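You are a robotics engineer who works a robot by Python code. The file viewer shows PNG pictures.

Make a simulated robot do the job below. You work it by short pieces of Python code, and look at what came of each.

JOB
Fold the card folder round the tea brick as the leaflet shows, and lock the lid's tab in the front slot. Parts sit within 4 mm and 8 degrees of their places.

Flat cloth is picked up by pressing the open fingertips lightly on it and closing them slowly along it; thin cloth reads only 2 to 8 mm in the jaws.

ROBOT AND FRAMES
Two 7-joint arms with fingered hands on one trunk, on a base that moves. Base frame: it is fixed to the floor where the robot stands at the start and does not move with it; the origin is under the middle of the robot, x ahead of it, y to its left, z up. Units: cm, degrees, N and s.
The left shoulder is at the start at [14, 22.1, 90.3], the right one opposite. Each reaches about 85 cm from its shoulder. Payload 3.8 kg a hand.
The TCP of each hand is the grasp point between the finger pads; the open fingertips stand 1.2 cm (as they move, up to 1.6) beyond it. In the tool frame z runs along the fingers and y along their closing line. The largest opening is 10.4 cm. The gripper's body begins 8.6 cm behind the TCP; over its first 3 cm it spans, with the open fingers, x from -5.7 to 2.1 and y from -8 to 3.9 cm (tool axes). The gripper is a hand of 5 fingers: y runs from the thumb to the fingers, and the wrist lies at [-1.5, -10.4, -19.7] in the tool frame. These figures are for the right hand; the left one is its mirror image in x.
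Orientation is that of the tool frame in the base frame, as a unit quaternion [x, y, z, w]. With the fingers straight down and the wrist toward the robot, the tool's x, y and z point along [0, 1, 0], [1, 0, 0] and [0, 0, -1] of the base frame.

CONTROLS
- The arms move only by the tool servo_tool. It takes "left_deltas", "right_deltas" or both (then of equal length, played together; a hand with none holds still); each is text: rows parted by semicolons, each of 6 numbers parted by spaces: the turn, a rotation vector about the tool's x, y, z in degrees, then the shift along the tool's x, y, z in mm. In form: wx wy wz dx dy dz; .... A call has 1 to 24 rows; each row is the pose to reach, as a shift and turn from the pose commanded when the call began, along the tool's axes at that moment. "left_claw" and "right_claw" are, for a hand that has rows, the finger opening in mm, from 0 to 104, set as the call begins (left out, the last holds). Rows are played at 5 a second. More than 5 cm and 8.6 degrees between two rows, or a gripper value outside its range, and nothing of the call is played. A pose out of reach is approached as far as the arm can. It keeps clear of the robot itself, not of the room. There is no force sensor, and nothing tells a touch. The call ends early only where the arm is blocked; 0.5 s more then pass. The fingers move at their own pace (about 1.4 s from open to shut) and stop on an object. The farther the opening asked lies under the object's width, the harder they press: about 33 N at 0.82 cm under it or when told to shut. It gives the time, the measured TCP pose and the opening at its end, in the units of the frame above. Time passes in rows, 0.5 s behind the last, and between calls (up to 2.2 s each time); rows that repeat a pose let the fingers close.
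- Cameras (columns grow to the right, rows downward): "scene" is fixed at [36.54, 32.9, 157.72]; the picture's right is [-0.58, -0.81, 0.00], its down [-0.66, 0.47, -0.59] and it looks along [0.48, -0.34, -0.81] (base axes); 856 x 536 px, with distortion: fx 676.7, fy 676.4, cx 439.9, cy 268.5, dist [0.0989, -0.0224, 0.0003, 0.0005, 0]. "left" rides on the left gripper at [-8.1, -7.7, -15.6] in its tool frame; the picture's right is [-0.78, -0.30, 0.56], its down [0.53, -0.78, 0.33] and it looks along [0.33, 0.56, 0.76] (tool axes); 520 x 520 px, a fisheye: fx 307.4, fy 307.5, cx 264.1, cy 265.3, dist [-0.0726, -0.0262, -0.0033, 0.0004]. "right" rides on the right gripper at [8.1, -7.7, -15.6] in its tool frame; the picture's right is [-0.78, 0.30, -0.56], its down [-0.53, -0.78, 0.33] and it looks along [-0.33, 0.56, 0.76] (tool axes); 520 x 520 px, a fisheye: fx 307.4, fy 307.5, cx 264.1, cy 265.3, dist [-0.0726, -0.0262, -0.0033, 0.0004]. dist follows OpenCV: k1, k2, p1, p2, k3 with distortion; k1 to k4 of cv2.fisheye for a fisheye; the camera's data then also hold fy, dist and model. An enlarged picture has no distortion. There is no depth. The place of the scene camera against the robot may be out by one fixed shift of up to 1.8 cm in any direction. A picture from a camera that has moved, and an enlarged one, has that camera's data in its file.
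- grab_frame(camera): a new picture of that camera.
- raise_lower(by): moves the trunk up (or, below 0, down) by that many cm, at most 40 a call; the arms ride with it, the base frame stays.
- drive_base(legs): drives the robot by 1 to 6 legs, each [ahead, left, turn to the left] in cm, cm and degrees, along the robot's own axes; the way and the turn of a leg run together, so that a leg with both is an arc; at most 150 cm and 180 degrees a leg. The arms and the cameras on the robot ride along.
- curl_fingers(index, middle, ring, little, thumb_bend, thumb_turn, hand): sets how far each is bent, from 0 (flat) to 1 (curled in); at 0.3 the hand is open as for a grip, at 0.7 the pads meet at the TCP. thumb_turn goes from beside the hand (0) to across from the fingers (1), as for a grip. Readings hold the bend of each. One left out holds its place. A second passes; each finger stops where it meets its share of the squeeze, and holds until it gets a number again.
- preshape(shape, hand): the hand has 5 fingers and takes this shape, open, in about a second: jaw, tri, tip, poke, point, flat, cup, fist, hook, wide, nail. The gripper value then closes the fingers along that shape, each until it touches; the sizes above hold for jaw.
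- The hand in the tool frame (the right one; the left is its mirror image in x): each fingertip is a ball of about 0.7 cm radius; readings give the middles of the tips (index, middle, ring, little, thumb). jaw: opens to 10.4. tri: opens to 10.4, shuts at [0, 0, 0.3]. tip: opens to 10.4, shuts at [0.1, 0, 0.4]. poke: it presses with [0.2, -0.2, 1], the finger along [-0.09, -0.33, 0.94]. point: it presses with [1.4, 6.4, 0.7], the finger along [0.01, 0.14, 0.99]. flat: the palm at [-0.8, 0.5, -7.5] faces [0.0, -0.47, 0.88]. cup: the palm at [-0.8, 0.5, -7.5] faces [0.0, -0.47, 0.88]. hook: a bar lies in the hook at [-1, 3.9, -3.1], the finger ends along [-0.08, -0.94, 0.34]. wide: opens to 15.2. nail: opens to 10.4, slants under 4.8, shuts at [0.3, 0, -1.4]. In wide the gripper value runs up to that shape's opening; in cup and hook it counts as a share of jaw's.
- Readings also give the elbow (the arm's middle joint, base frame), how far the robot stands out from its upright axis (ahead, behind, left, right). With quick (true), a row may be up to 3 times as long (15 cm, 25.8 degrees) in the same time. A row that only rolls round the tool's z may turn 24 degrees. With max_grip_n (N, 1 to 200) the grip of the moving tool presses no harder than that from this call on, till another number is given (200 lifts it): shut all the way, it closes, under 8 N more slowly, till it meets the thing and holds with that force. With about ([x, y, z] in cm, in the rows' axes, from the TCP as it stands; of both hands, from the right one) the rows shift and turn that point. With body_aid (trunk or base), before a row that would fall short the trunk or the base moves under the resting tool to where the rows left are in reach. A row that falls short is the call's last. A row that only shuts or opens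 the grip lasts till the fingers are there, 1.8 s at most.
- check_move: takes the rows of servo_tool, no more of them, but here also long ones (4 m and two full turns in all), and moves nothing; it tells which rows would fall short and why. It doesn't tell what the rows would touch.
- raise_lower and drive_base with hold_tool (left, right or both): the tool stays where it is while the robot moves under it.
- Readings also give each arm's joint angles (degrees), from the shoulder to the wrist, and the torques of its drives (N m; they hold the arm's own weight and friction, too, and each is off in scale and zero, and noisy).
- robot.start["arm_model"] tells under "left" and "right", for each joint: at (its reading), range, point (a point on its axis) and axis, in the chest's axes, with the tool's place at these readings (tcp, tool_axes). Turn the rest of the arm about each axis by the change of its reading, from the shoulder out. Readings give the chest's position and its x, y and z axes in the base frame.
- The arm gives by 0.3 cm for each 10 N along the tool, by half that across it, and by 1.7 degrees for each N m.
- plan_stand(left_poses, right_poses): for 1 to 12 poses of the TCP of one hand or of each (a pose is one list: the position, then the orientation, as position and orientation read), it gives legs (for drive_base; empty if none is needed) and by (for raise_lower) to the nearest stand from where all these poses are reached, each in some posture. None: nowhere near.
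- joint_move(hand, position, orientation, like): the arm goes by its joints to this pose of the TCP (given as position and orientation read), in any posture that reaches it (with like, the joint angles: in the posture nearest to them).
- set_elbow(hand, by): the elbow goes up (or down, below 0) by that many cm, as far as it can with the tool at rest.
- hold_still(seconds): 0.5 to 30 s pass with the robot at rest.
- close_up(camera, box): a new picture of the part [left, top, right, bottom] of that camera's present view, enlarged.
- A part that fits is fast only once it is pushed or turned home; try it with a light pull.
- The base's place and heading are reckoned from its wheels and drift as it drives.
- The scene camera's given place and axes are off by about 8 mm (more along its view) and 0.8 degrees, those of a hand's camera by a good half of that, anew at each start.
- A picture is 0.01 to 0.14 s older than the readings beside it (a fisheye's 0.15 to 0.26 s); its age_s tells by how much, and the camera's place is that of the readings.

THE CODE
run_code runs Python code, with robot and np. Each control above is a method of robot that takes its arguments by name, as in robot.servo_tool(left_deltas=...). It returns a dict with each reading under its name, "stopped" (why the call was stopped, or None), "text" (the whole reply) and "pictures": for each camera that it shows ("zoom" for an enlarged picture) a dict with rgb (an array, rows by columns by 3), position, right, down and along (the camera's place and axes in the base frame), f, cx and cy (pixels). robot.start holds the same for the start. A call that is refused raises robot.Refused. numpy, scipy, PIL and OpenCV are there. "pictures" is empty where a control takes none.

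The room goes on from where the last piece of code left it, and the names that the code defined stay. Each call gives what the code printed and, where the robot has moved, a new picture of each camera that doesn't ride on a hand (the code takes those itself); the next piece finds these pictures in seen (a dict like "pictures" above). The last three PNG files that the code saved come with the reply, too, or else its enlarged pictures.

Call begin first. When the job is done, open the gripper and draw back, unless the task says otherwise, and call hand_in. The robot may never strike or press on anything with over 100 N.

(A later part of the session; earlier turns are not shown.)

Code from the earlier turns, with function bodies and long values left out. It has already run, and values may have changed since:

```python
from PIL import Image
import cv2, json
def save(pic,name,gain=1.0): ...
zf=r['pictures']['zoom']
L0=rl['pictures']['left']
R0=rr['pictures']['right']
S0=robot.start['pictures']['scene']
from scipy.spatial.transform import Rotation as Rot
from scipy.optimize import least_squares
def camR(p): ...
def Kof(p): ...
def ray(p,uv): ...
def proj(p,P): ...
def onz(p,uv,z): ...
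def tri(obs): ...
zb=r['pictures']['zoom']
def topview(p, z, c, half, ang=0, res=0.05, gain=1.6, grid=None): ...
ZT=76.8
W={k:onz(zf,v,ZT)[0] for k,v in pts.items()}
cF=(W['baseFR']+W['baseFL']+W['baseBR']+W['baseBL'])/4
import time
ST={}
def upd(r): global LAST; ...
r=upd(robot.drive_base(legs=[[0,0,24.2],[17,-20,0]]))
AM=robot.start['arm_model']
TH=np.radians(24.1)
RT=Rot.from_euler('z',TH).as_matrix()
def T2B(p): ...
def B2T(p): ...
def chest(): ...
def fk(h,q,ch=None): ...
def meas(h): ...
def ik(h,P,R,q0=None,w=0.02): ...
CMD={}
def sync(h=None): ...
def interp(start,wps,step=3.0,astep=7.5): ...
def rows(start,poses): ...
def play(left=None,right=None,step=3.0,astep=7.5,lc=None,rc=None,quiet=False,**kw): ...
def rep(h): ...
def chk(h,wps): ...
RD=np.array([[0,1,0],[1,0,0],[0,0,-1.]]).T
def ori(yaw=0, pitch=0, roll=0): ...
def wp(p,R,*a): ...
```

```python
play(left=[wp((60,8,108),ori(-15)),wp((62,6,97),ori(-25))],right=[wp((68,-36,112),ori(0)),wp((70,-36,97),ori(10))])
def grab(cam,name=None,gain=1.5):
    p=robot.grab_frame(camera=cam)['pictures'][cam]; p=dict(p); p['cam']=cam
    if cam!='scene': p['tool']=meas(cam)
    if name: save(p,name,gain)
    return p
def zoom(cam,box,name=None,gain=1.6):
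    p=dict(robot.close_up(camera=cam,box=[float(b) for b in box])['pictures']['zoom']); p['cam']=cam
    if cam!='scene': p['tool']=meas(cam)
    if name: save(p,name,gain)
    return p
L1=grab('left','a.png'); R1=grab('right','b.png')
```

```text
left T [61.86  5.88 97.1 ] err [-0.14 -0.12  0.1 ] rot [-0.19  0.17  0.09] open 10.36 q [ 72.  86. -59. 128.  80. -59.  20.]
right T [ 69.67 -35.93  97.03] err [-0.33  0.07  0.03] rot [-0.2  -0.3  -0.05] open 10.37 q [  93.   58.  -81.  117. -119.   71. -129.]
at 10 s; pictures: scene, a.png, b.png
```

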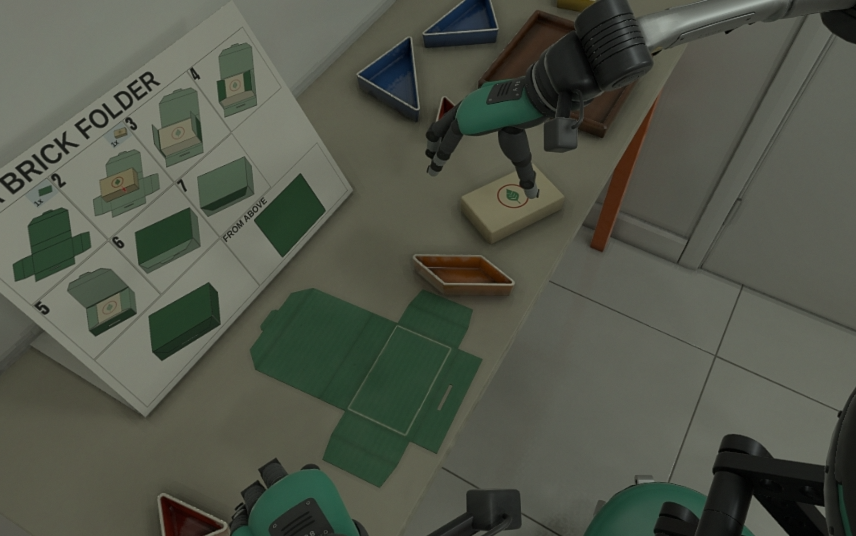

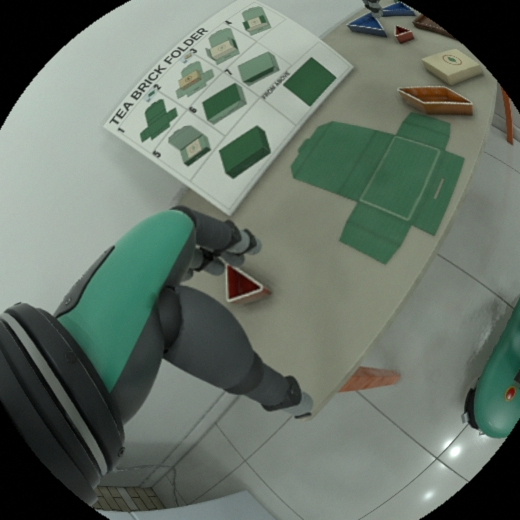

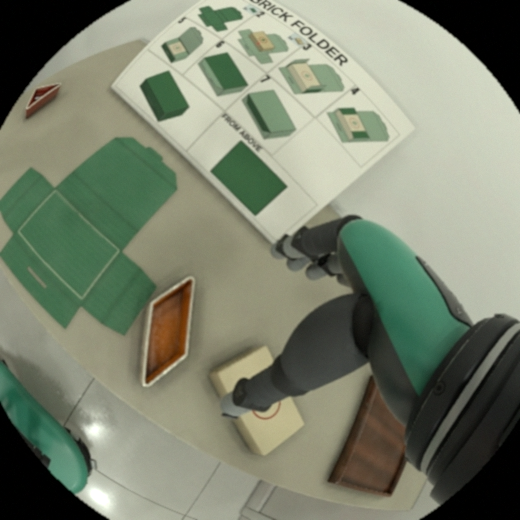

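```python
FP=np.array([W[k] for k in W])
def zoomat(cam,P,name=None,margin=8,gain=1.6,base=None):
    p=base or grab(cam); uv=proj(p,P); H,Wd=p['rgb'].shape[:2]
    lo=uv.min(0)-margin; hi=uv.max(0)+margin
    lo=np.maximum(lo,0); hi=np.minimum(hi,[Wd,H])
    return zoom(cam,[lo[0],lo[1],hi[0],hi[1]],name,gain)
VIEWS=[]
for pos,o in [((70,-30,93),(30,0,0)),((68,-24,96),(65,0,0)),((73,-21,97),(0,-5,0)),((64,-24,92),(30,25,0)),((76,-27,97),(85,10,0))]:
    ok=play(right=[wp(pos,ori(*o))]); upd(robot.hold_still(seconds=0.6))
    p=grab('right'); VIEWS.append(p)
play(right=[wp((70,-40,100),ori(20))])
for pos,o in [((68,-5,93),(-30,0,0)),((67,-11,96),(-65,0,0)),((71,-14,97),(0,-5,0)),((64,-11,92),(-30,25,0)),((75,-8,97),(-85,10,0))]:
    ok=play(left=[wp(pos,ori(*o))]); upd(robot.hold_still(seconds=0.6))
    p=grab('left'); VIEWS.append(p)
play(left=[wp((62,6,97),ori(-25))])
im=np.vstack([np.hstack([cv2.resize(v['rgb'],(312,312)) for v in VIEWS[i:i+5]]) for i in(0,5)])
Image.fromarray(np.clip(im*1.5,0,255).astype(np.uint8)).save('a.png')
for v in VIEWS:
    P,R=v['tool']; print(R.T@(v['position']-P), np.degrees(Rot.from_matrix(R.T@camR(v)).as_rotvec()))
```

```text
right T [ 69.86 -29.92  92.93] err [-0.14  0.08 -0.07] rot [0.   0.   0.15] open 10.37 q [  88.   52.  -82.  112. -115.   60. -146.]
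right T [ 68.57 -26.04  94.92] err [ 0.57 -2.04 -1.08] rot [  0.     0.   -12.31] open 10.37 q [ 101.   48.  -93.  107.  -93.   52. -172.]
right T [ 74.19 -24.06  95.91] err [ 1.19 -3.06 -1.09] rot [ -0.15  -0.08 -12.15] open 10.37 q [ 106.   27.  -96.   94. -115.   81.  -98.]
right T [ 65.47 -25.08  91.4 ] err [ 1.47 -1.08 -0.6 ] rot [ -0.51   2.22 -14.48] open 10.37 q [ 124.   38. -134.  132. -165.   59.  -66.]
right T [ 71.38 -28.3   94.06] err [-4.62 -1.3  -2.94] rot [  4.65  -2.35 -39.67] open 10.37 q [ 137.   39. -147.  111. -122.    4. -123.]
right T [ 58.24 -34.59  95.74] err [-11.76   5.41  -4.26] rot [  4.53  -2.81 -39.85] open 10.37 q [ 126.   56. -118.  142. -123.   83.  -69.]
left T [67.9  -4.96 93.07] err [-0.1   0.04  0.07] rot [0.18 0.18 0.31] open 10.36 q [ 71.  59. -64. 117.  64. -65.  26.]
left T [ 66.8  -10.97  96.15] err [-0.2   0.03  0.15] rot [ 0.12 -0.11 -0.17] open 10.36 q [ 76.  49. -63. 106.  87. -68. -14.]
left T [ 70.94 -13.94  97.08] err [-0.06  0.06  0.08] rot [-0.11 -0.17  0.34] open 10.36 q [ 84.  33. -70. 104.  52. -91.  64.]
left T [ 63.99 -10.81  92.19] err [-0.01  0.19  0.19] rot [-0.07 -0.08 -0.33] open 10.36 q [ 63.  68. -74. 136.  19. -43.  60.]
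left T [74.8  -7.85 97.12] err [-0.2   0.15  0.12] rot [-0.02  0.3  -0.41] open 10.36 q [ 88.  42. -75.  73. 121. -70. -61.]
left T [62.09  6.15 97.16] err [0.09 0.15 0.16] rot [ 0.08 -0.21  0.09] open 10.36 q [ 93.  87. -82. 128.  80. -57.  20.]
[  8.07  -7.97 -15.55] [-38.44  38.67 143.59]
[  8.17  -7.93 -15.48] [-38.85  38.54 143.42]
[  8.18  -7.76 -15.4 ] [-38.58  38.45 143.54]
[  8.04  -7.85 -15.63] [-38.67  38.57 143.57]
[  8.24  -7.84 -15.41] [-38.49  38.49 143.67]
[ -8.15  -7.76 -15.68] [ -38.63  -38.49 -143.66]
[ -8.13  -7.82 -15.65] [ -38.6   -38.6  -143.65]
[ -8.11  -7.62 -15.6 ] [ -38.49  -38.39 -143.59]
[ -8.15  -7.84 -15.4 ] [ -38.79  -38.44 -143.69]
[ -8.04  -7.68 -15.48] [ -38.61  -38.6  -143.38]
at 38 s; pictures: scene, a.png
```

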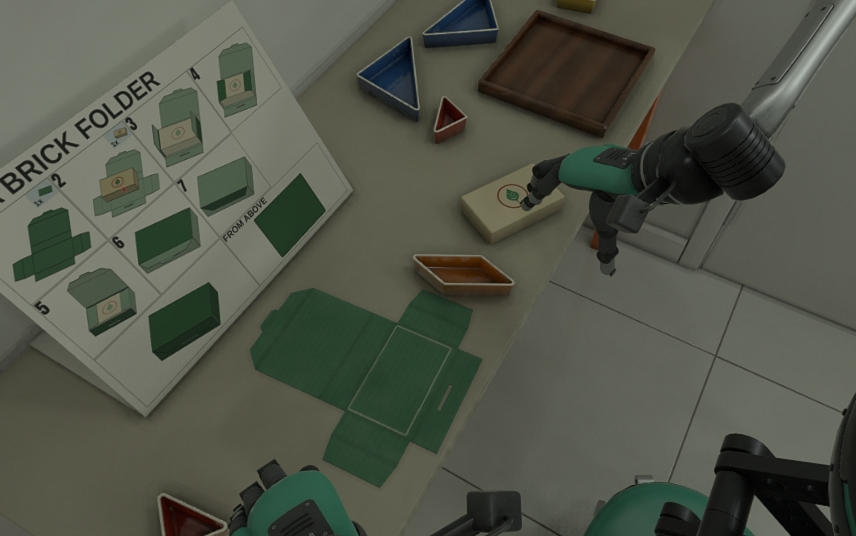

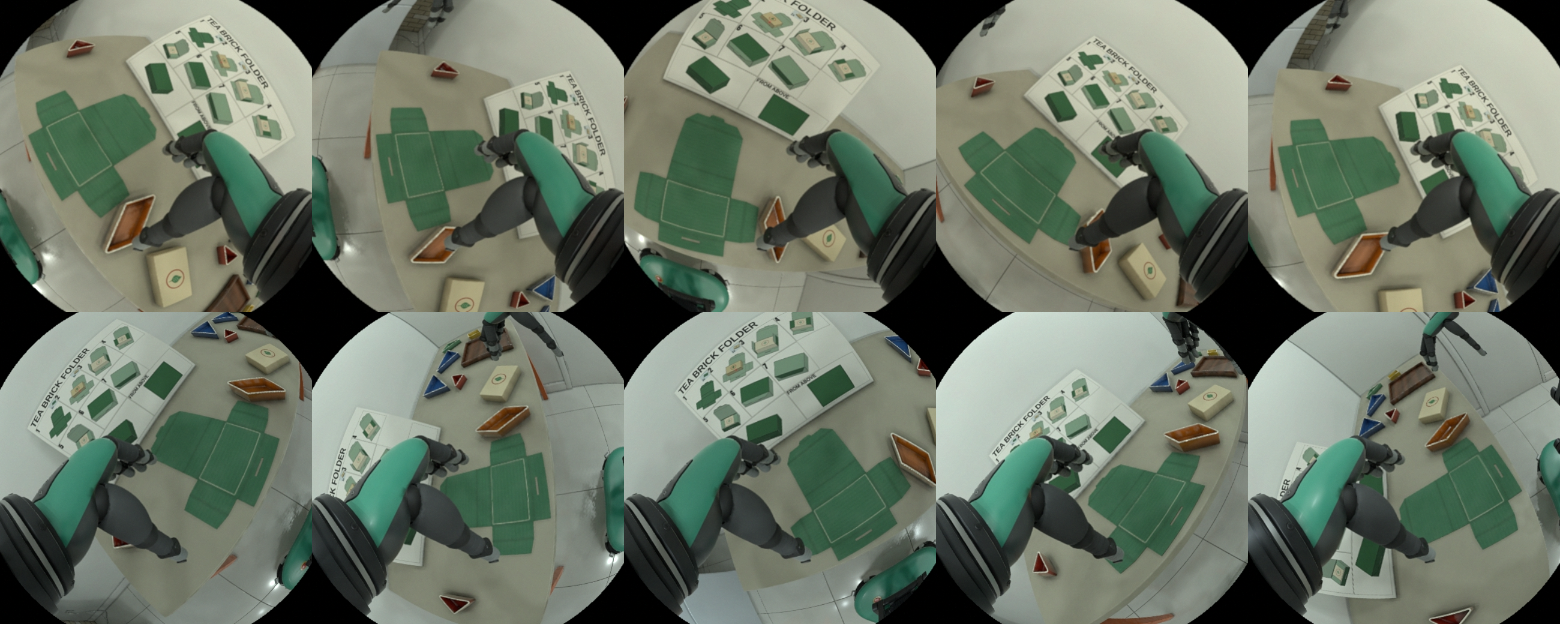

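```python
print(LAST['text']); print(LAST.keys())
sync('right')
play(right=[wp((60,-38,106),meas('right')[1])])
print(LAST['text'][:300])
P=T2B((62,-45,106)); R=ori(20)
q,e=ik('right',P,R,[80,70,-65,120,75,-60,30]); print(q,e)
r=upd(robot.joint_move(hand='right',position=list(P),orientation=list(Rot.from_matrix(R).as_quat()),like=list(q))); sync('right'); rep('right'); print(r['text'][:200])
```

```text
t: 38.1
left_position: [54.17, 30.97, 97.16]
left_orientation: [0.712, 0.702, 0.002, 0.0]
left_opening: 10.36
left_shape: jaw
left_bend: [0.3, 0.3, 0.3, 0.3, 0.3, 0.97]
left_fingertips: [[-0.64, 5.82, 0.31], [1.0, 5.92, 0.41], [2.79, 5.91, -0.02], [4.33, 5.66, -1.84], [-0.01, -5.88, 0.2]]
left_joint angles: [92.6, 86.9, -81.9, 128.2, 79.8, -57.1, 19.6]
left_joint torques: [8.38, -0.06, 7.24, -0.05, -0.14, 0.87, 0.08]
left_elbow: [11.4, 39.3, 115.28]
right_position: [67.32, -7.71, 95.56]
right_orientation: [0.678, 0.734, 0.043, -0.012]
right_opening: 10.37
right_shape: jaw
right_bend: [0.3, 0.3, 0.3, 0.3, 0.3, 0.97]
right_fingertips: [[0.58, 5.85, 0.31], [-1.11, 5.89, 0.41], [-2.79, 5.85, 0.0], [-4.3, 5.68, -1.87], [0.06, -5.88, 0.19]]
right_joint angles: [125.9, 55.6, -118.3, 142.0, -123.8, 82.5, -69.1]
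right_joint torques: [9.35, -3.34, 7.21, 0.06, -0.77, 0.04, -0.03]
right_elbow: [61.84, -43.05, 122.96]
left joints allow a turn about the tool's z of: [190.0, -140.0]
trunk travel left (down, up): [-23.0, 22.7]
robot x, y, heading: [23.63, -11.08, 24.1]
stands out: [52.8, 36.5, 57.8, 51.0]
chest position: [24.43, -10.69, 115.71]
chest axes: [[0.9041, 0.4055, -0.1349], [-0.4092, 0.9124, -0.0001], [0.1231, 0.0553, 0.9909]]
dict_keys(['stopped', 'text', 't', 'left_position', 'left_orientation', 'left_opening', 'left_shape', 'left_bend', 'left_fingertips', 'left_joint angles', 'left_joint torques', 'left_elbow', 'right_position', 'right_orientation', 'right_opening', 'right_shape', 'right_bend', 'right_fingertips', 'right_joint angles', 'right_joint torques', 'right_elbow', "left joints allow a turn about the tool's z of", 'trunk travel left (down, up)', 'robot x, y, heading', 'stands out', 'chest position', 'chest axes', 'pictures'])
right T [ 60.02 -38.09 105.94] err [ 0.02 -0.09 -0.06] rot [-0.   -0.01  0.08] open 10.37 q [ 136.   64. -108.  137. -106.   86.  -88.]
t: 39.4
left_position: [54.19, 30.84, 96.93]
left_orientation: [0.713, 0.701, 0.001, -0.001]
left_opening: 10.36
left_shape: jaw
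left_bend: [0.3, 0.3, 0.3, 0.3, 0.3, 0.97]
left_fingertips: [[-0.64, 5.82, 0.31], [1.0, 5.92, 0.41], [2.79, 5.91, -0.02], [4.33, 5.66, -1.84], [-0.01, -5.88, 0.2]]
left_jo
[ 86.82  81.46 -58.76 126.08  85.13 -73.86  25.75] 0.00023078183477050394
right T [ 61.89 -44.96 105.93] err [0. 0. 0.] rot [0. 0. 0.] open 10.38 q [ 89.  82. -61. 126.  86. -74.  26.]
t: 44.2
left_position: [54.18, 30.81, 96.98]
left_orientation: [0.713, 0.701, 0.001, 0.0]
left_opening: 10.36
left_shape: jaw
left_bend: [0.3, 0.3, 0.3, 0.3, 0.3, 0.97]
left_fingertips: [[-0.64, 5.82,
at 44 s; pictures: scene
```

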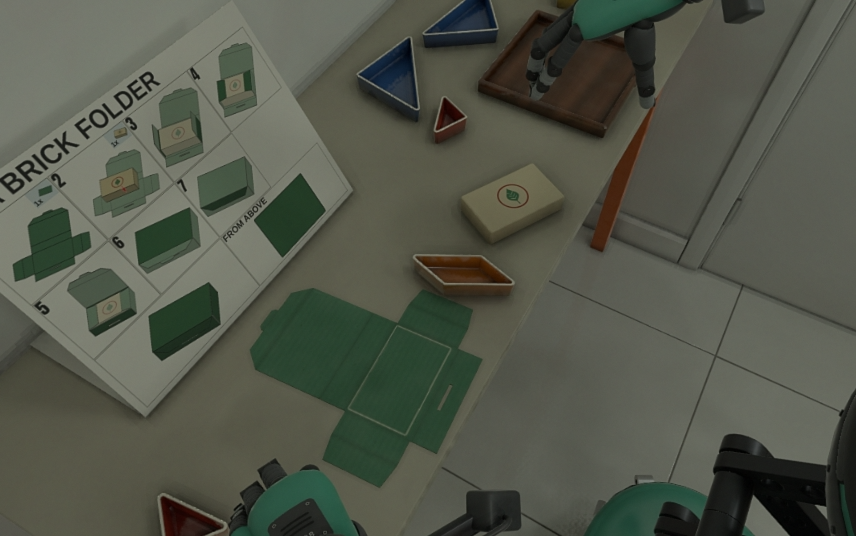

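```python
CMD['right']=(P,R)
class Short(Exception): pass
def play(left=None,right=None,step=3.0,astep=7.5,lc=None,rc=None,quiet=False,tol=1.2,**kw):
    seq={}
    for h,w in(('left',left),('right',right)):
        if w is not None: seq[h]=interp(CMD[h],w,step,astep)
    n=max(len(s) for s in seq.values())
    for h in seq: seq[h]+= [seq[h][-1]]*(n-len(seq[h]))
    for i in range(0,n,24):
        a={}
        for h in seq: a[h+'_deltas']=rows(CMD[h],seq[h][i:i+24])
        t=robot.check_move(**a)['text']
        if 'every row is in reach' not in t: raise Short(t)
        a.update(kw)
        if i==0:
            if lc is not None: a['left_claw']=lc
            if rc is not None: a['right_claw']=rc
        r=upd(robot.servo_tool(**a))
        for h in seq: CMD[h]=seq[h][min(i+24,n)-1]
        bad=[h for h in seq if np.linalg.norm(meas(h)[0]-CMD[h][0])>tol or np.degrees(Rot.from_matrix(meas(h)[1].T@CMD[h][1]).magnitude())>5]
        extra=[l for l in r['text'].split('\n') if l.split(':')[0] not in r]
        if extra: print('NOTE',extra)
        if r.get('stopped') or bad:
            for h in seq: rep(h)
            raise Short(str(r.get('stopped'))+' '+str(bad))
    if not quiet:
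        for h in seq: rep(h)
    return True
def jm(h,p,R,like=None):
    P=T2B(p); q,e=ik(h,P,R,like)
    r=upd(robot.joint_move(hand=h,position=list(P),orientation=list(Rot.from_matrix(R).as_quat()),like=list(q))); CMD[h]=(P,R); rep(h)
jm('left',(62,7,98),ori(-25))
# folder outline template (u right, v ahead; origin = centre of the zf top view)
def outline(g):
    hw,vf,vb,wallF,back,lid,flap,fc,tab,tw,sw,df,sv0,sv1,tp=g
    R_=[(hw,vf-wallF),(hw,sv0),(hw+sw,sv0),(hw+sw+df,sv0+tp),(hw+sw+df,sv1-tp),(hw+sw,sv1),(hw,sv1),(hw,vb+back+lid),(hw-fc,vb+back+lid+flap),(tw,vb+back+lid+flap),(tw,vb+back+lid+flap+tab*0.45),(tw-0.5,vb+back+lid+flap+tab)]
    return np.array(R_+[(-u,v) for u,v in R_[::-1]])
G0=np.array([7.2,-4.83,4.83,3.5,3.65,9.9,2.35,2.1,0.9,1.8,3.45,3.15,-4.63,4.63,0.63])
def f2b(uv,fp,z=0):
    a=np.radians(fp[2]); up=np.array([np.cos(a),np.sin(a),0]); rt=np.array([np.sin(a),-np.cos(a),0]); uv=np.array(uv,float).reshape(-1,2)
    return np.array([fp[0],fp[1],fp[3]+z])+uv[:,:1]*rt+uv[:,1:]*up
FP0=np.array([72.39,13.05,29.2,76.8])
def drawpoly(p,P,im=None,s=1,col=(255,0,0),closed=True):
    im=im if im is not None else cv2.resize(np.clip(p['rgb']*1.6,0,255).astype(np.uint8),None,fx=s,fy=s,interpolation=cv2.INTER_CUBIC)
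    Q=np.vstack([P,P[:1]]) if closed else P; Q=np.vstack([np.linspace(a,b,8) for a,b in zip(Q[:-1],Q[1:])])
    cv2.polylines(im,[np.round(((proj(p,Q)+.5)*s-.5)*16).astype(np.int32)],False,col,1,cv2.LINE_AA,4); return im
Image.fromarray(np.hstack([drawpoly(VIEWS[i],f2b(outline(G0),FP0),s=1.5) for i in(0,5)])).save('a.png')
```

```text
left T [61.97  7.17 97.92] err [-0.03  0.17 -0.08] rot [ 0.04 -0.11 -0.07] open 10.36 q [ 91.  88. -78. 127.  83. -59.  17.]
at 45 s; pictures: scene, a.png
```

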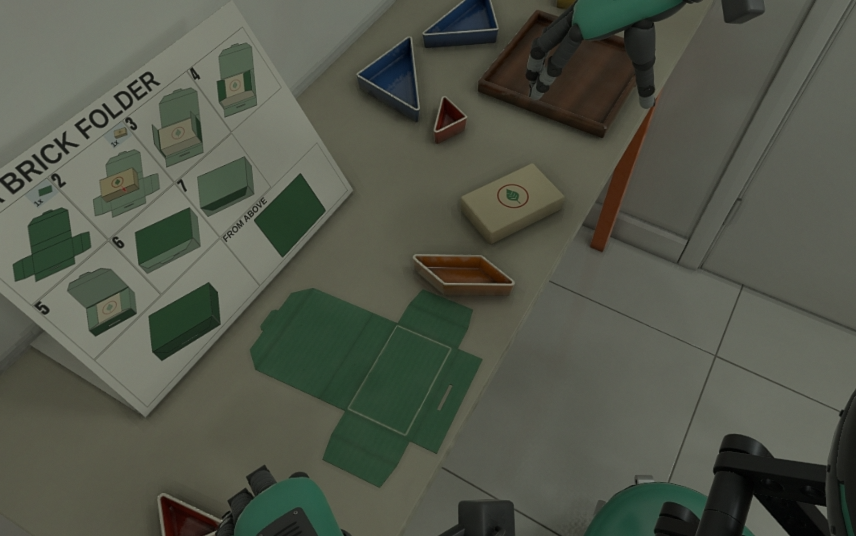

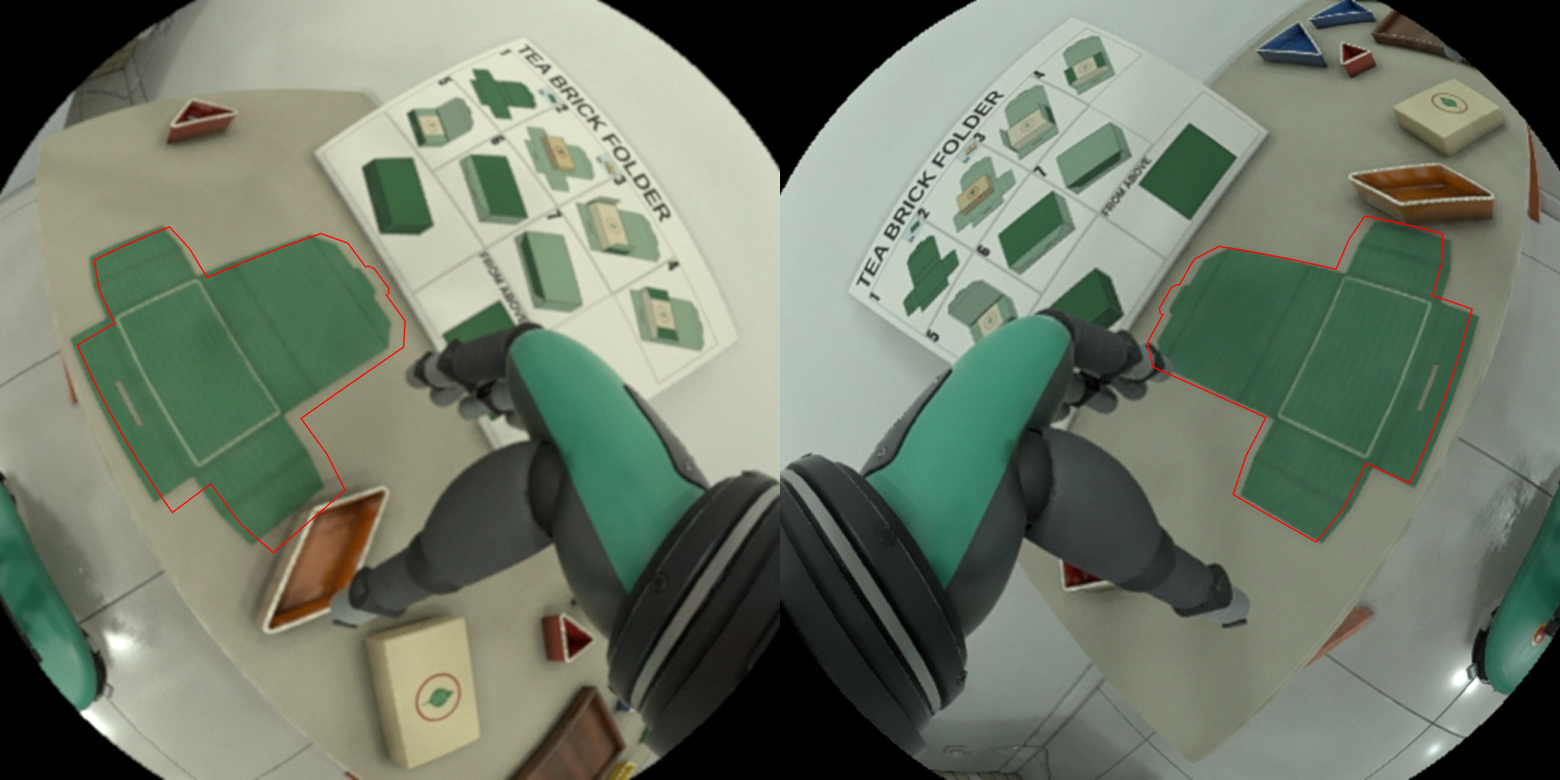

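```python
play(right=[wp((66,-36,97),ori(30))])
for pos,o in [((68,-25,90),(65,0,0)),((75,-27,95),(90,10,0)),((62,-24,88),(35,25,0)),((70,-25,88),(10,0,0)),((72,-24,104),(40,-10,0))]:
    play(right=[wp(pos,ori(*o))]); upd(robot.hold_still(seconds=0.6)); VIEWS.append(grab('right'))
play(right=[wp((66,-42,100),ori(10))])
for pos,o in [((66,-9,88),(-60,0,0)),((62,-11,87),(-20,20,0)),((70,-12,104),(-40,-10,0))]:
    play(left=[wp(pos,ori(*o))]); upd(robot.hold_still(seconds=0.6)); VIEWS.append(grab('left'))
play(left=[wp((62,7,98),ori(-25))])
from scipy.ndimage import map_coordinates, gaussian_filter
def adj(p,d):
    q=dict(p); R=camR(p); q['position']=np.array(p['position'])+R@d[:3]; R=R@Rot.from_rotvec(np.radians(d[3:])).as_matrix()
    q['right'],q['down'],q['along']=R.T; return q
def samples(n=5):
    O=outline(G0); S=[]
    for i in range(len(O)):
        L=np.linalg.norm(O[(i+1)%len(O)]-O[i])
        if L<2: continue
        for t in np.linspace(0.15,0.85,max(3,int(L/1.2))): S.append((i,t))
    return S
SM=samples(); SI=np.array([s[0] for s in SM]); STT=np.array([s[1] for s in SM])[:,None]
def spts(g):
    O=outline(g); A=O[SI]; B=O[(SI+1)%len(O)]; d=B-A; d/=np.linalg.norm(d,axis=1)[:,None]
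    return A+(B-A)*STT, np.c_[d[:,1],-d[:,0]]
def edges(p,g,fp,rng):
    im=p['rgb'].astype(float); gr=gaussian_filter(im[...,0],0.7); gg=gaussian_filter(im[...,1],0.7)
    P,N=spts(g); ts=np.linspace(-rng,rng,81); out=[]
    for k in range(len(P)):
        uv=proj(p,f2b(P[k]+ts[:,None]*N[k],fp))
        r_=map_coordinates(gr,uv[:,::-1].T,order=1); g_=map_coordinates(gg,uv[:,::-1].T,order=1)
        ratio=r_/np.maximum(g_,1)
        a=np.median(r_[:8]); b=np.median(r_[-8:])
        if not(np.median(ratio[:8])<0.75 and 0.9<np.median(ratio[-8:])<1.12 and b>a+25 and b>70): continue
        idx=np.where((r_[:-1]<(a+b)/2)&(r_[1:]>=(a+b)/2))[0]
        if len(idx)!=1: continue
        i=idx[0]; f=((a+b)/2-r_[i])/(r_[i+1]-r_[i]); out.append((k,*(uv[i]+(uv[i+1]-uv[i])*f)))
    return np.array(out)
def eres(p,E,g,fp,P=None,N=None):
    if P is None: P,N=spts(g)
    k=E[:,0].astype(int); X=onz(p,E[:,1:],fp[3]); a=np.radians(fp[2]); d=X[:,:2]-fp[:2]
    uv=np.c_[d@[np.sin(a),-np.cos(a)],d@[np.cos(a),np.sin(a)]]
    return ((uv-P[k])*N[k]).sum(1)
zf['cam']='scene'; ALL=VIEWS+[zf]; ES=[]
for p in ALL:
    d=np.zeros(6)
    for rng in(1.8,1.2,0.6,0.5):
        E=edges(adj(p,d),G0,FP0,rng)
        d=least_squares(lambda d:np.r_[eres(adj(p,d),E,G0,FP0),0.02*d],d,loss='soft_l1',f_scale=0.05).x
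    e=eres(adj(p,d),E,G0,FP0); E=E[np.abs(e)<0.2]; ES.append(E); print(p['cam'],len(E),round(e.std(),3),d)
```

```text
right T [ 65.96 -35.92  97.06] err [-0.04  0.08  0.06] rot [0.16 0.01 0.01] open 10.38 q [ 78.  65. -65. 122.  71. -66.  27.]
right T [ 68.02 -24.78  89.88] err [ 0.02  0.22 -0.12] rot [-0.21  0.1  -0.02] open 10.38 q [ 74.  43. -69. 102.  81. -61. -12.]
right T [ 75.19 -26.88  95.02] err [0.19 0.12 0.02] rot [0.22 0.04 0.12] open 10.38 q [ 78.  31. -60.  69. 108. -76. -60.]
right T [ 62.08 -23.95  87.98] err [ 0.08  0.05 -0.02] rot [ 0.02 -0.04 -0.1 ] open 10.38 q [ 38.  55. -57. 133.  14. -46.  46.]
right T [ 69.76 -24.9   88.12] err [-0.24  0.1   0.12] rot [-0.    0.   -0.05] open 10.38 q [ 57.  32. -57. 109.  31. -84.  50.]
right T [ 72.   -23.99 104.02] err [-0.    0.01  0.02] rot [-0.16  0.18 -0.08] open 10.38 q [ 80.  22. -49.  89.  63. -96.  12.]
right T [ 65.93 -42.07 100.06] err [-0.07 -0.07  0.06] rot [-0.   -0.    0.11] open 10.38 q [ 54.  61. -32. 124.  59. -86.  37.]
left T [65.89 -8.93 88.01] err [-0.11  0.07  0.01] rot [-0.01  0.23 -0.1 ] open 10.36 q [ 82.  56. -84. 109.  86. -50. -10.]
left T [ 62.04 -10.85  86.99] err [ 0.04  0.15 -0.01] rot [-0.1  -0.01  0.16] open 10.36 q [ 62.  62. -82. 136.   8. -58.  73.]
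left T [ 70.04 -11.95 103.79] err [ 0.04  0.05 -0.21] rot [-0.1   0.15  0.  ] open 10.36 q [ 97.  39. -72.  97.  84. -81.  17.]
left T [61.99  7.1  97.98] err [-0.01  0.1  -0.02] rot [ 0.19 -0.17 -0.07] open 10.36 q [ 82.  88. -70. 127.  82. -58.  17.]
right 86 0.015 [ 1.39  0.23 -0.57  0.36  0.28 -1.34]
right 80 0.012 [ 1.27  0.66 -1.12  0.36  0.18 -1.29]
right 87 0.016 [ 0.96 -1.42 -0.93  0.68  0.18 -1.08]
right 83 0.022 [ 0.69  0.21 -0.32  0.63 -0.09 -1.03]
right 86 0.034 [ 1.42  0.75 -0.79  0.36  0.2  -1.34]
left 81 0.014 [-0.53 -0.4  -0.28 -0.53 -0.41 -0.96]
left 64 0.013 [-0.85 -0.41 -0.33 -0.88 -0.41 -0.85]
left 77 0.017 [-0.22 -1.15 -0.71 -0.12 -0.14 -1.35]
left 78 0.025 [ 0.06 -0.52 -0.14 -0.73 -0.51 -0.63]
left 73 0.022 [-1.51  0.25 -0.64 -1.33 -0.02 -0.7 ]
right 60 0.016 [ 0.98  1.03 -1.07  0.18  0.17 -1.48]
right 76 0.031 [ 1.32  1.39 -1.85  0.04 -0.22 -1.34]
right 75 0.023 [ 0.96  0.88 -0.84  0.52 -0.2  -0.96]
right 84 0.014 [ 0.94 -0.47 -0.26  0.63  0.19 -1.23]
right 86 0.016 [ 1.39 -0.12 -1.49  0.45  0.61 -1.32]
left 44 0.014 [-0.76 -0.08 -0.2  -0.61 -0.09 -0.9 ]
left 67 0.03 [ 0.32 -0.31 -0.09 -0.66 -0.42 -0.8 ]
left 80 0.014 [-1.   -1.   -0.89 -0.52 -0.52 -1.05]
scene 86 0.02 [ 0.54 -1.65  0.15 -1.01 -0.36 -0.32]
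at 69 s; pictures: scene
```

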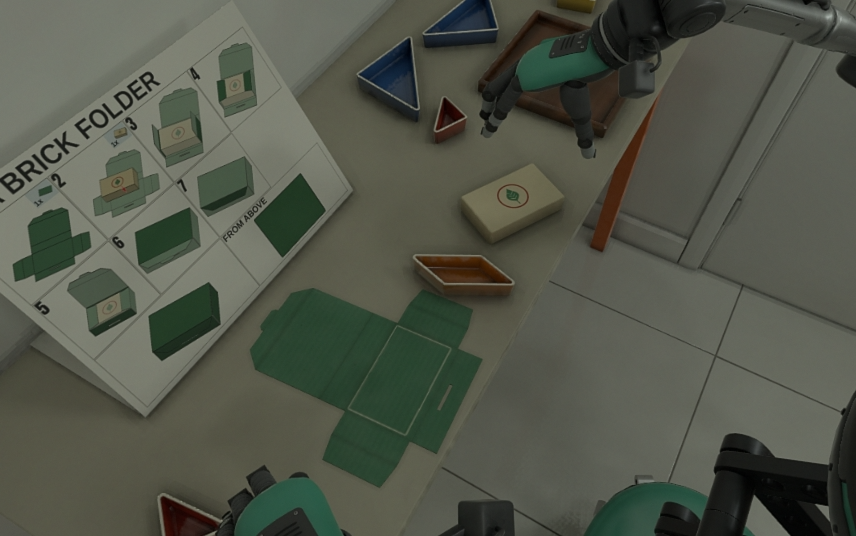

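```python
ci={'left':0,'right':1,'scene':2}
def unpack(x): return x[:18].reshape(3,6),x[18:22],x[22:37],x[37:].reshape(-1,6)
def resid(x):
    C,fp,g,D=unpack(x); P,N=spts(g); out=[]
    for p,E,d in zip(ALL,ES,D): out.append(eres(adj(p,C[ci[p['cam']]]+d),E,g,fp,P,N)/0.05)
    out.append((D/[.1,.1,.1,.15,.15,.15]).ravel()); out.append((C[:2]/[.4,.4,.4,.5,.5,.5]).ravel()); out.append(C[2]/[1.2,1.2,1.5,.8,.8,.8]); out.append((g-G0)/0.3)
    return np.concatenate(out)
x0=np.r_[np.zeros(18),FP0,G0,np.zeros(6*len(ALL))]
t0=time.time(); s=least_squares(resid,x0,loss='soft_l1',max_nfev=15); print(time.time()-t0,s.cost)
CAL,FP1,G1,D=unpack(s.x); sd=np.sqrt(np.diag(np.linalg.inv(s.jac.T@s.jac)))
print(CAL);print(sd[:18].reshape(3,6));print(FP1,sd[18:22]);print(G1);print(D.std(0))
print(B2T([FP1[0],FP1[1],FP1[3]]),FP1[2]-24.1)
```

```text
8.652035474777222 134.28781655178278
[[-0.11  0.27 -0.51 -0.26  0.15 -0.42]
 [-0.02 -0.05 -0.97 -0.03  0.17 -0.68]
 [ 0.12  0.04  0.95 -0.41  0.32  0.11]]
[[0.13 0.12 0.23 0.13 0.11 0.14]
 [0.13 0.12 0.22 0.13 0.1  0.14]
 [0.36 0.37 1.31 0.41 0.34 0.24]]
[71.11 13.12 28.48 77.38] [0.23 0.14 0.19 0.2 ]
[ 6.96 -4.84  4.5   3.51  3.32  9.57  2.29  2.04  0.81  1.8   3.34  3.06 -4.75  4.2   0.61]
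[0.09 0.14 0.18 0.1  0.06 0.07]
[ 70.26 -17.06  77.38] 4.378053547586305
at 69 s; pictures: none, as the robot has not moved
```

```python
def grab(cam,name=None,gain=1.5):
    p=dict(robot.grab_frame(camera=cam)['pictures'][cam]); p['cam']=cam; p=fixcam(p)
    if name: save(p,name,gain)
    return p
def zoom(cam,box,name=None,gain=1.6):
    p=dict(robot.close_up(camera=cam,box=[float(b) for b in box])['pictures']['zoom']); p['cam']=cam; p=fixcam(p)
    if name: save(p,name,gain)
    return p
MOUNT={}
for h in('left','right'):
    vs=[v for v in VIEWS if v['cam']==h]
    MOUNT[h]=(np.array([-8.1 if h=='left' else 8.1,-7.7,-15.6]),Rot.from_matrix([v['tool'][1].T@camR(v) for v in vs]).mean().as_matrix())
    print(np.mean([v['tool'][1].T@(v['position']-v['tool'][0]) for v in vs],0))
def fixcam(p):
    h=p['cam']
    if h!='scene':
        P,R=CMD[h]; Pc=P+R@MOUNT[h][0]; Rc=R@MOUNT[h][1]; p['raw']=(np.array(p['position']),camR(p))
        if np.linalg.norm(Pc-p['position'])<0.45 and np.degrees(Rot.from_matrix(Rc.T@camR(p)).magnitude())<0.7:
            p['position']=0.7*Pc+0.3*np.array(p['position']); Rc=Rot.from_matrix([Rc,camR(p)]).mean([.7,.3]).as_matrix(); p['right'],p['down'],p['along']=Rc.T
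    return adj(p,CAL[ci[h]])
def tips(h,cmd=False):
    P,R=CMD[h] if cmd else meas(h); return P+np.array(ST[h+'_fingertips'])@R.T
def ball(c,r): return np.array(c)+r*np.array([[1,0,0],[-1,0,0],[0,1,0],[0,-1,0],[0,0,1],[0,0,-1.]])
def marktips(p,h,name,gain=2.0):
    im=np.clip(p['rgb']*gain,0,255).astype(np.uint8)
    for t in tips(h,True):
        uv=proj(p,t)[0]; r=0.7*p['f']/((t-p['position'])@p['along'])
        cv2.circle(im,tuple(np.round(uv).astype(int)),int(r),(255,0,0),1,cv2.LINE_AA)
    Image.fromarray(im).save(name); return im
r=upd(robot.preshape(shape='nail',hand='right')); print(r['right_opening'],r['right_bend'],r['right_fingertips'])
play(right=[wp((64,-22,105),ori(80))],left=[wp((68,-2,88),ori(-70,20))],rc=30); upd(robot.hold_still(seconds=1)); print(ST['right_opening'],ST['right_bend'],ST['right_fingertips'])
c=tips('right')[[0,4]].mean(0)
z=zoomat('left',ball(c,4)); marktips(z,'right','a.png')
z=zoomat('right',ball(c,4)); marktips(z,'right','b.png')
z=zoomat('scene',ball(c,5)); marktips(z,'right','c.png');
```

```text
[ -8.13  -7.74 -15.57]
[  8.17  -7.89 -15.49]
10.38 [0.3, 0.92, 0.94, 0.93, 0.3, 0.97] [[0.02, 5.79, 0.3], [-0.83, -0.36, -4.64], [-2.54, -0.74, -5.32], [-3.58, -0.92, -5.67], [0.06, -5.88, 0.19]]
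left T [68.01 -2.01 88.08] err [ 0.01 -0.01  0.08] rot [-0.11  0.12 -0.11] open 10.36 q [ 67.  67. -72.  98. 127. -44. -65.]
right T [ 63.92 -21.98 104.85] err [-0.08  0.02 -0.15] rot [-0.36 -0.01  0.15] open 2.99 q [ 73.  28. -43. 102.  84. -92. -17.]
2.99 [0.7, 0.93, 0.95, 0.96, 0.5, 1.0] [[0.19, 2.17, -1.41], [-0.93, -0.28, -4.69], [-2.52, -0.64, -5.54], [-3.55, -0.8, -6.19], [0.19, -2.32, -1.53]]
at 74 s; pictures: scene, a.png, b.png, c.png
```

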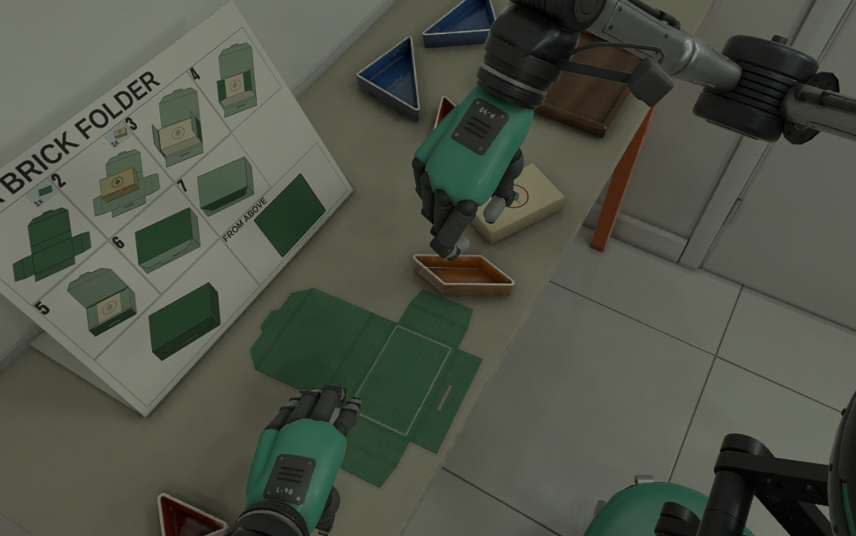

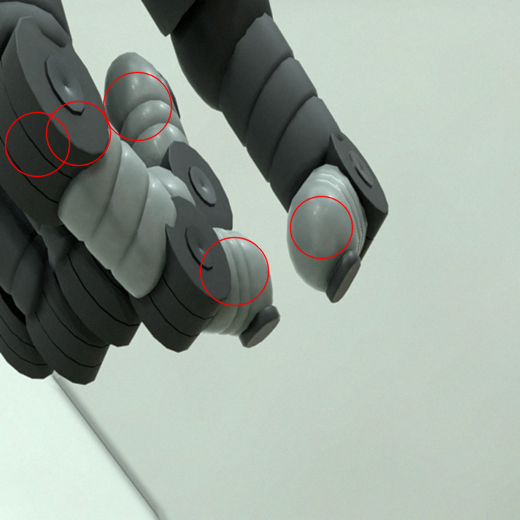

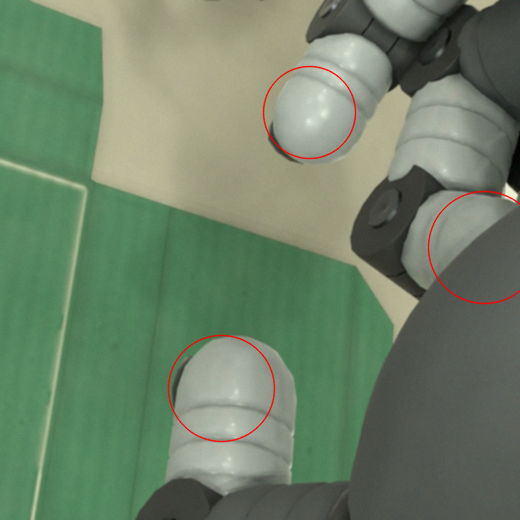

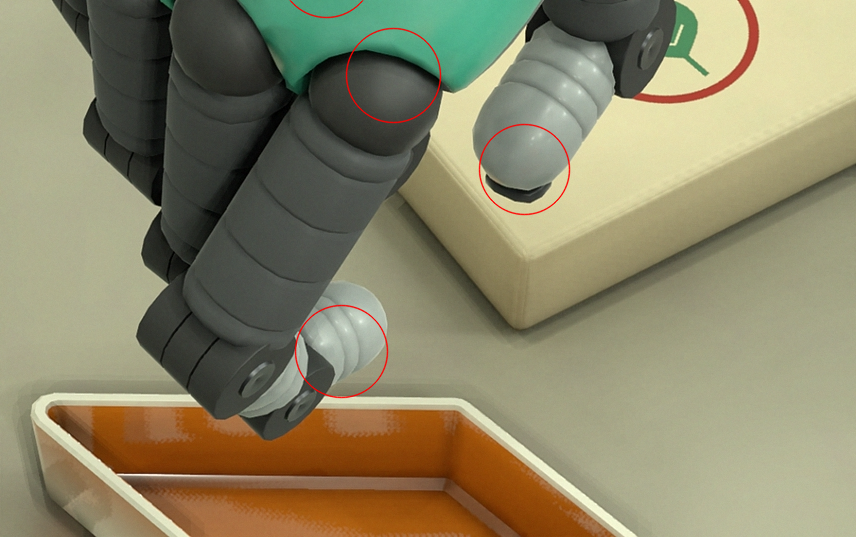

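```python
play(left=[wp((64,0,90),ori(-70,20))],right=[wp((64,-26,100),ori(0))])
def side(name=None):
    P,R=CMD['right']; c=P+R@np.array([0,2,-4.5]); z=zoomat('left',ball(c,8.5)); im=np.clip(z['rgb']*1.7,0,255).astype(np.uint8)
    for t in tips('right',True):
        uv=proj(z,t)[0]; cv2.circle(im,tuple(np.round(uv).astype(int)),2,(255,0,0),-1)
    return im,z
ims=[];SH={}
for sh in('point','poke','tip','nail'):
    r=upd(robot.preshape(shape=sh,hand='right'))
    if sh=='nail': play(right=[CMD['right']],rc=45,quiet=True); upd(robot.hold_still(seconds=1))
    print(sh,ST['right_bend'],ST['right_fingertips']); im,z=side(); ims.append(im); SH[sh]=(z,CMD['right'],ST['right_fingertips'])
Image.fromarray(np.vstack([np.hstack(ims[:2]),np.hstack(ims[2:])])).save('a.png')
ims=[]
for b in(0,0.15,0.3,0.45,0.6,0.75,0.9,1):
    r=upd(robot.curl_fingers(index=b,middle=1,ring=1,little=1,thumb_bend=0,thumb_turn=0,hand='right')); upd(robot.hold_still(seconds=0.5)); print(b,ST['right_bend'],ST['right_fingertips'][0],ST['right_fingertips'][4])
    if b in(0,0.3,0.6,0.75): im,z=side(); ims.append(im); SH[b]=(z,CMD['right'],ST['right_fingertips'])
Image.fromarray(np.vstack([np.hstack(ims[:2]),np.hstack(ims[2:])])).save('b.png')
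```

```text
left T [63.96 -0.14 90.04] err [-0.04 -0.14  0.04] rot [-0.13  0.05  0.16] open 10.36 q [ 65.  76. -70. 108. 130. -43. -66.]
right T [ 64.18 -25.95  99.92] err [ 0.18  0.05 -0.08] rot [-0.01 -0.41  0.14] open 2.99 q [  69.   32.  -53.  123.   40. -107.   64.]
point [0.28, 0.96, 0.97, 0.96, 0.97, 0.58] [[1.35, 6.35, -0.13], [-1.01, -0.85, -5.17], [-2.56, -1.02, -5.92], [-3.71, -1.11, -6.09], [1.91, 3.3, -2.76]]
poke [0.69, 0.9, 0.93, 0.92, 1.0, 0.96] [[0.17, 0.62, 0.4], [-0.89, -0.38, -4.28], [-2.53, -0.69, -5.22], [-3.93, -0.88, -5.49], [1.02, 0.07, -3.93]]
tip [0.31, 0.93, 0.95, 0.96, 0.33, 0.97] [[0.1, 5.78, 0.31], [-0.93, -0.39, -4.72], [-2.55, -0.72, -5.55], [-3.61, -0.86, -6.22], [0.06, -5.67, 0.17]]
nail [0.62, 0.93, 0.95, 0.96, 0.4, 1.0] [[0.09, 3.0, -1.36], [-0.93, -0.39, -4.72], [-2.55, -0.72, -5.55], [-3.7, -0.78, -6.05], [0.08, -3.04, -1.5]]
0 [0.17, 1.0, 1.0, 1.0, 0.04, 0.7] [0.9, 7.85, -1.47] [4.3, -7.81, -1.46]
0.15 [0.15, 1.0, 1.0, 1.0, 0.01, 0.06] [0.91, 7.95, -0.76] [10.61, -4.79, -8.58]
0.3 [0.32, 1.0, 1.0, 1.0, 0.05, 0.0] [0.55, 5.53, 0.38] [10.7, -4.57, -8.87]
0.45 [0.39, 1.0, 1.0, 1.0, 0.05, 0.0] [0.6, 4.58, 0.51] [10.7, -4.57, -8.87]
0.6 [0.6, 1.0, 1.0, 1.0, 0.05, 0.0] [0.62, 1.99, 0.4] [10.7, -4.57, -8.87]
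0.75 [0.75, 1.0, 1.0, 1.0, 0.05, 0.0] [0.57, -0.33, -0.37] [10.7, -4.57, -8.87]
0.9 [0.87, 1.0, 1.0, 1.0, 0.04, 0.0] [0.41, -1.73, -3.05] [10.7, -4.57, -8.87]
1 [1.0, 1.0, 1.0, 1.0, 0.04, 0.0] [0.49, -0.44, -5.87] [10.7, -4.57, -8.87]
at 97 s; pictures: scene, a.png, b.png
```

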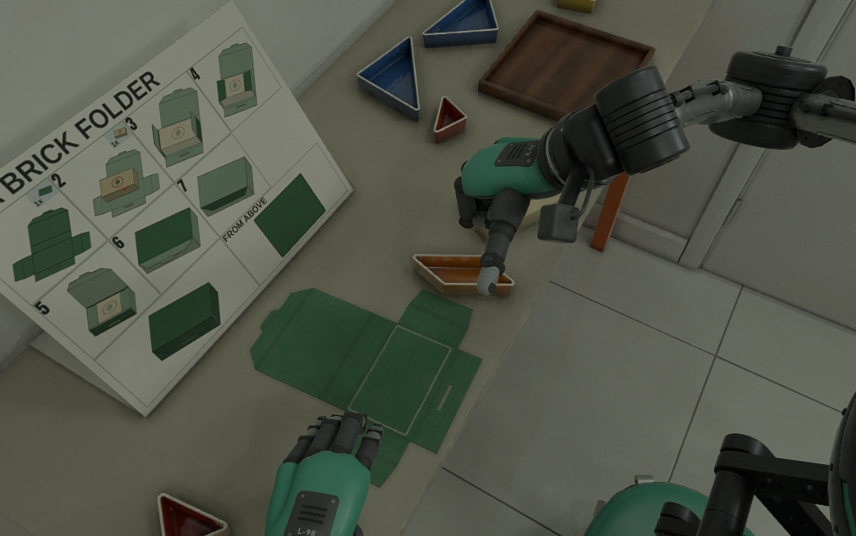

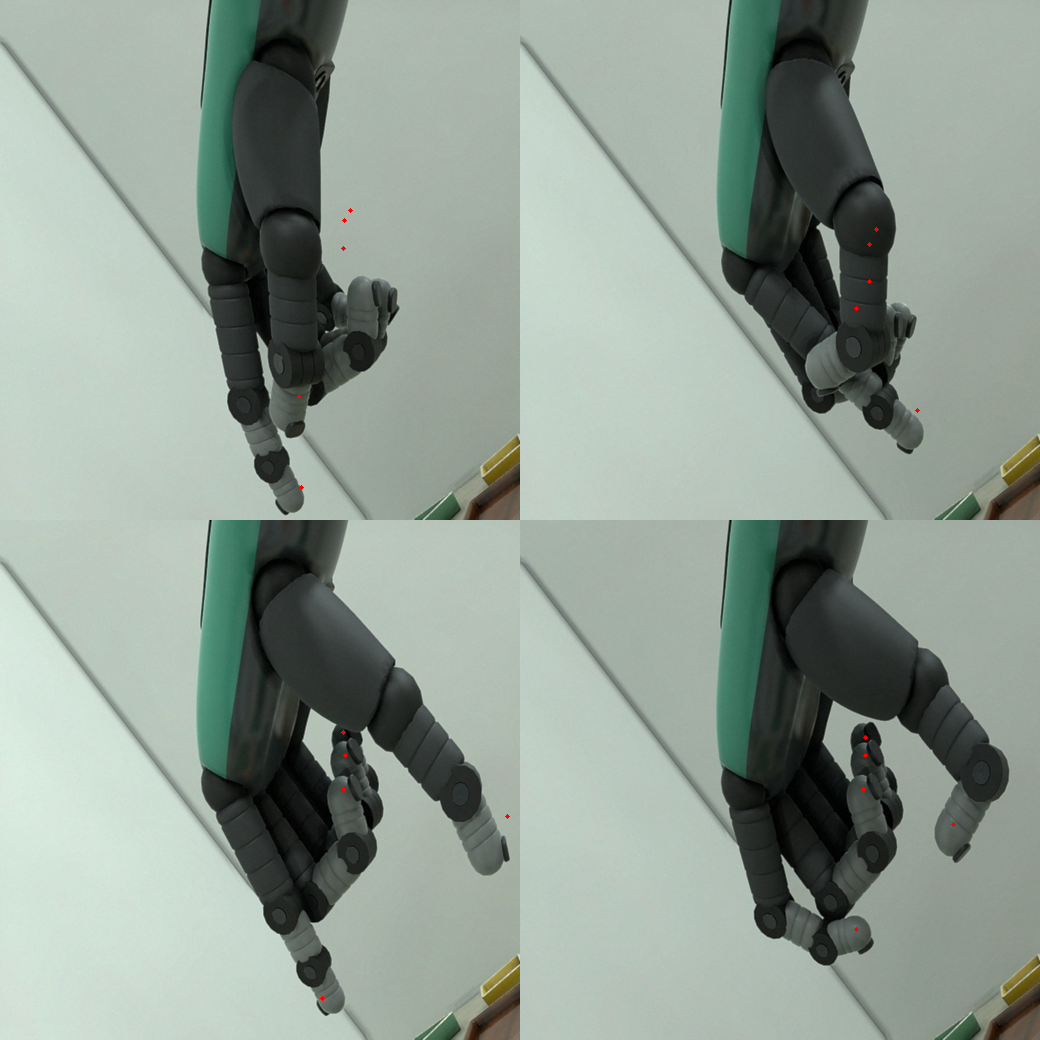

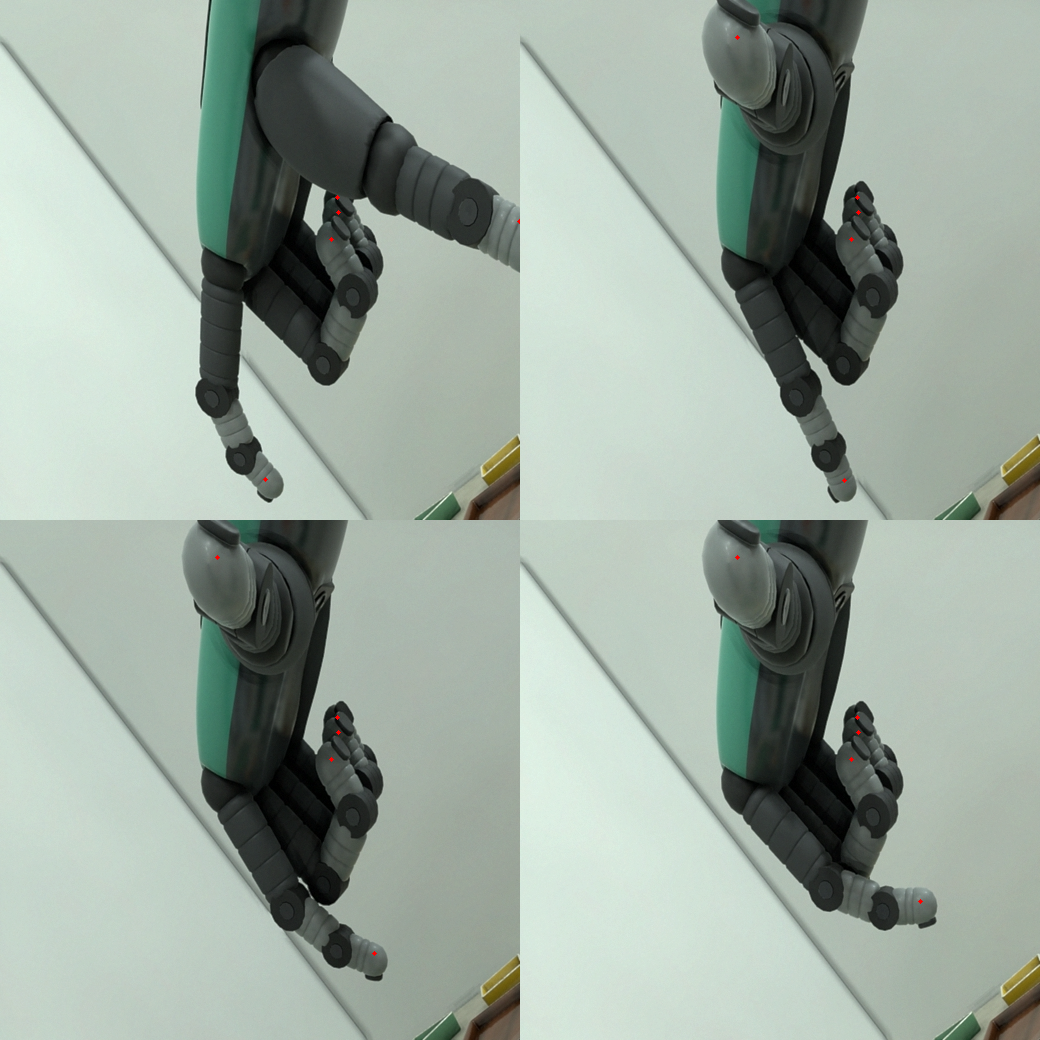

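```python
def planeview(p,o,rt,up,half,res,gain=1.7,grid=1):
    nx=int(2*half[0]/res); ny=int(2*half[1]/res)
    u=(np.arange(nx)+.5)*res-half[0]; v=half[1]-(np.arange(ny)+.5)*res
    U,V=np.meshgrid(u,v); P=np.array(o)+U[...,None]*rt+V[...,None]*up
    uv=proj(p,P.reshape(-1,3)).reshape(ny,nx,2).astype(np.float32)
    im=np.clip(cv2.remap(p['rgb'],uv[...,0],uv[...,1],cv2.INTER_CUBIC).astype(float)*gain,0,255).astype(np.uint8)
    if grid:
        for g in np.arange(-np.floor(half[0]/grid)*grid,half[0],grid):
            x=int((g+half[0])/res); cv2.line(im,(x,0),(x,8),(255,0,0),1); cv2.putText(im,'%g'%g,(x-6,20),0,0.35,(255,0,0),1)
        for g in np.arange(-np.floor(half[1]/grid)*grid,half[1],grid):
            y=int((half[1]-g)/res); cv2.line(im,(0,y),(8,y),(255,0,0),1); cv2.putText(im,'%g'%g,(10,y+4),0,0.35,(255,0,0),1)
    return im
def toolside(z,pose,x,c=(0,0),half=(9,7),res=0.025):
    P,R=pose; return planeview(z,P+R@np.array([x,c[0],c[1]]),-R[:,1],-R[:,2],half,res)
r=upd(robot.preshape(shape='nail',hand='right')); upd(robot.hold_still(seconds=1.5))
# side-on view: the left camera level with the right hand
play(right=[wp((66,-24,96),ori(-15,0,0))],left=[wp((66,-2,86),ori(-75,25))],rc=45); upd(robot.hold_still(seconds=1.5)); print(ST['right_fingertips'])
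P,R=CMD['right']; z=zoomat('left',ball(P+R@np.array([0,1,-2.5]),6)); print(R.T@(z['position']-P))
Image.fromarray(toolside(z,CMD['right'],0.1,(0,-3),(7,4.5),0.0125)).save('a.png')
z=zoomat('left',ball(tips('right',True)[0],2)); t=ST['right_fingertips'][0]
Image.fromarray(toolside(z,CMD['right'],t[0],t[1:],(2.5,2),0.006)).save('b.png')
```

```text
left T [66.05 -2.02 85.94] err [ 0.05 -0.02 -0.06] rot [-0.01 -0.06  0.05] open 10.36 q [ 59.  68. -69.  97. 137. -46. -80.]
right T [ 66.01 -24.08  96.  ] err [ 0.01 -0.08 -0.  ] rot [-0.   -0.   -0.18] open 5.88 q [  69.   25.  -60.  115.   31. -112.   78.]
[[0.11, 2.85, -1.44], [-0.91, -0.39, -4.71], [-2.53, -0.62, -5.47], [-3.69, -0.8, -6.21], [0.06, -3.08, -1.46]]
[ 29.45 -19.73  -1.02]
at 102 s; pictures: scene, a.png, b.png
```

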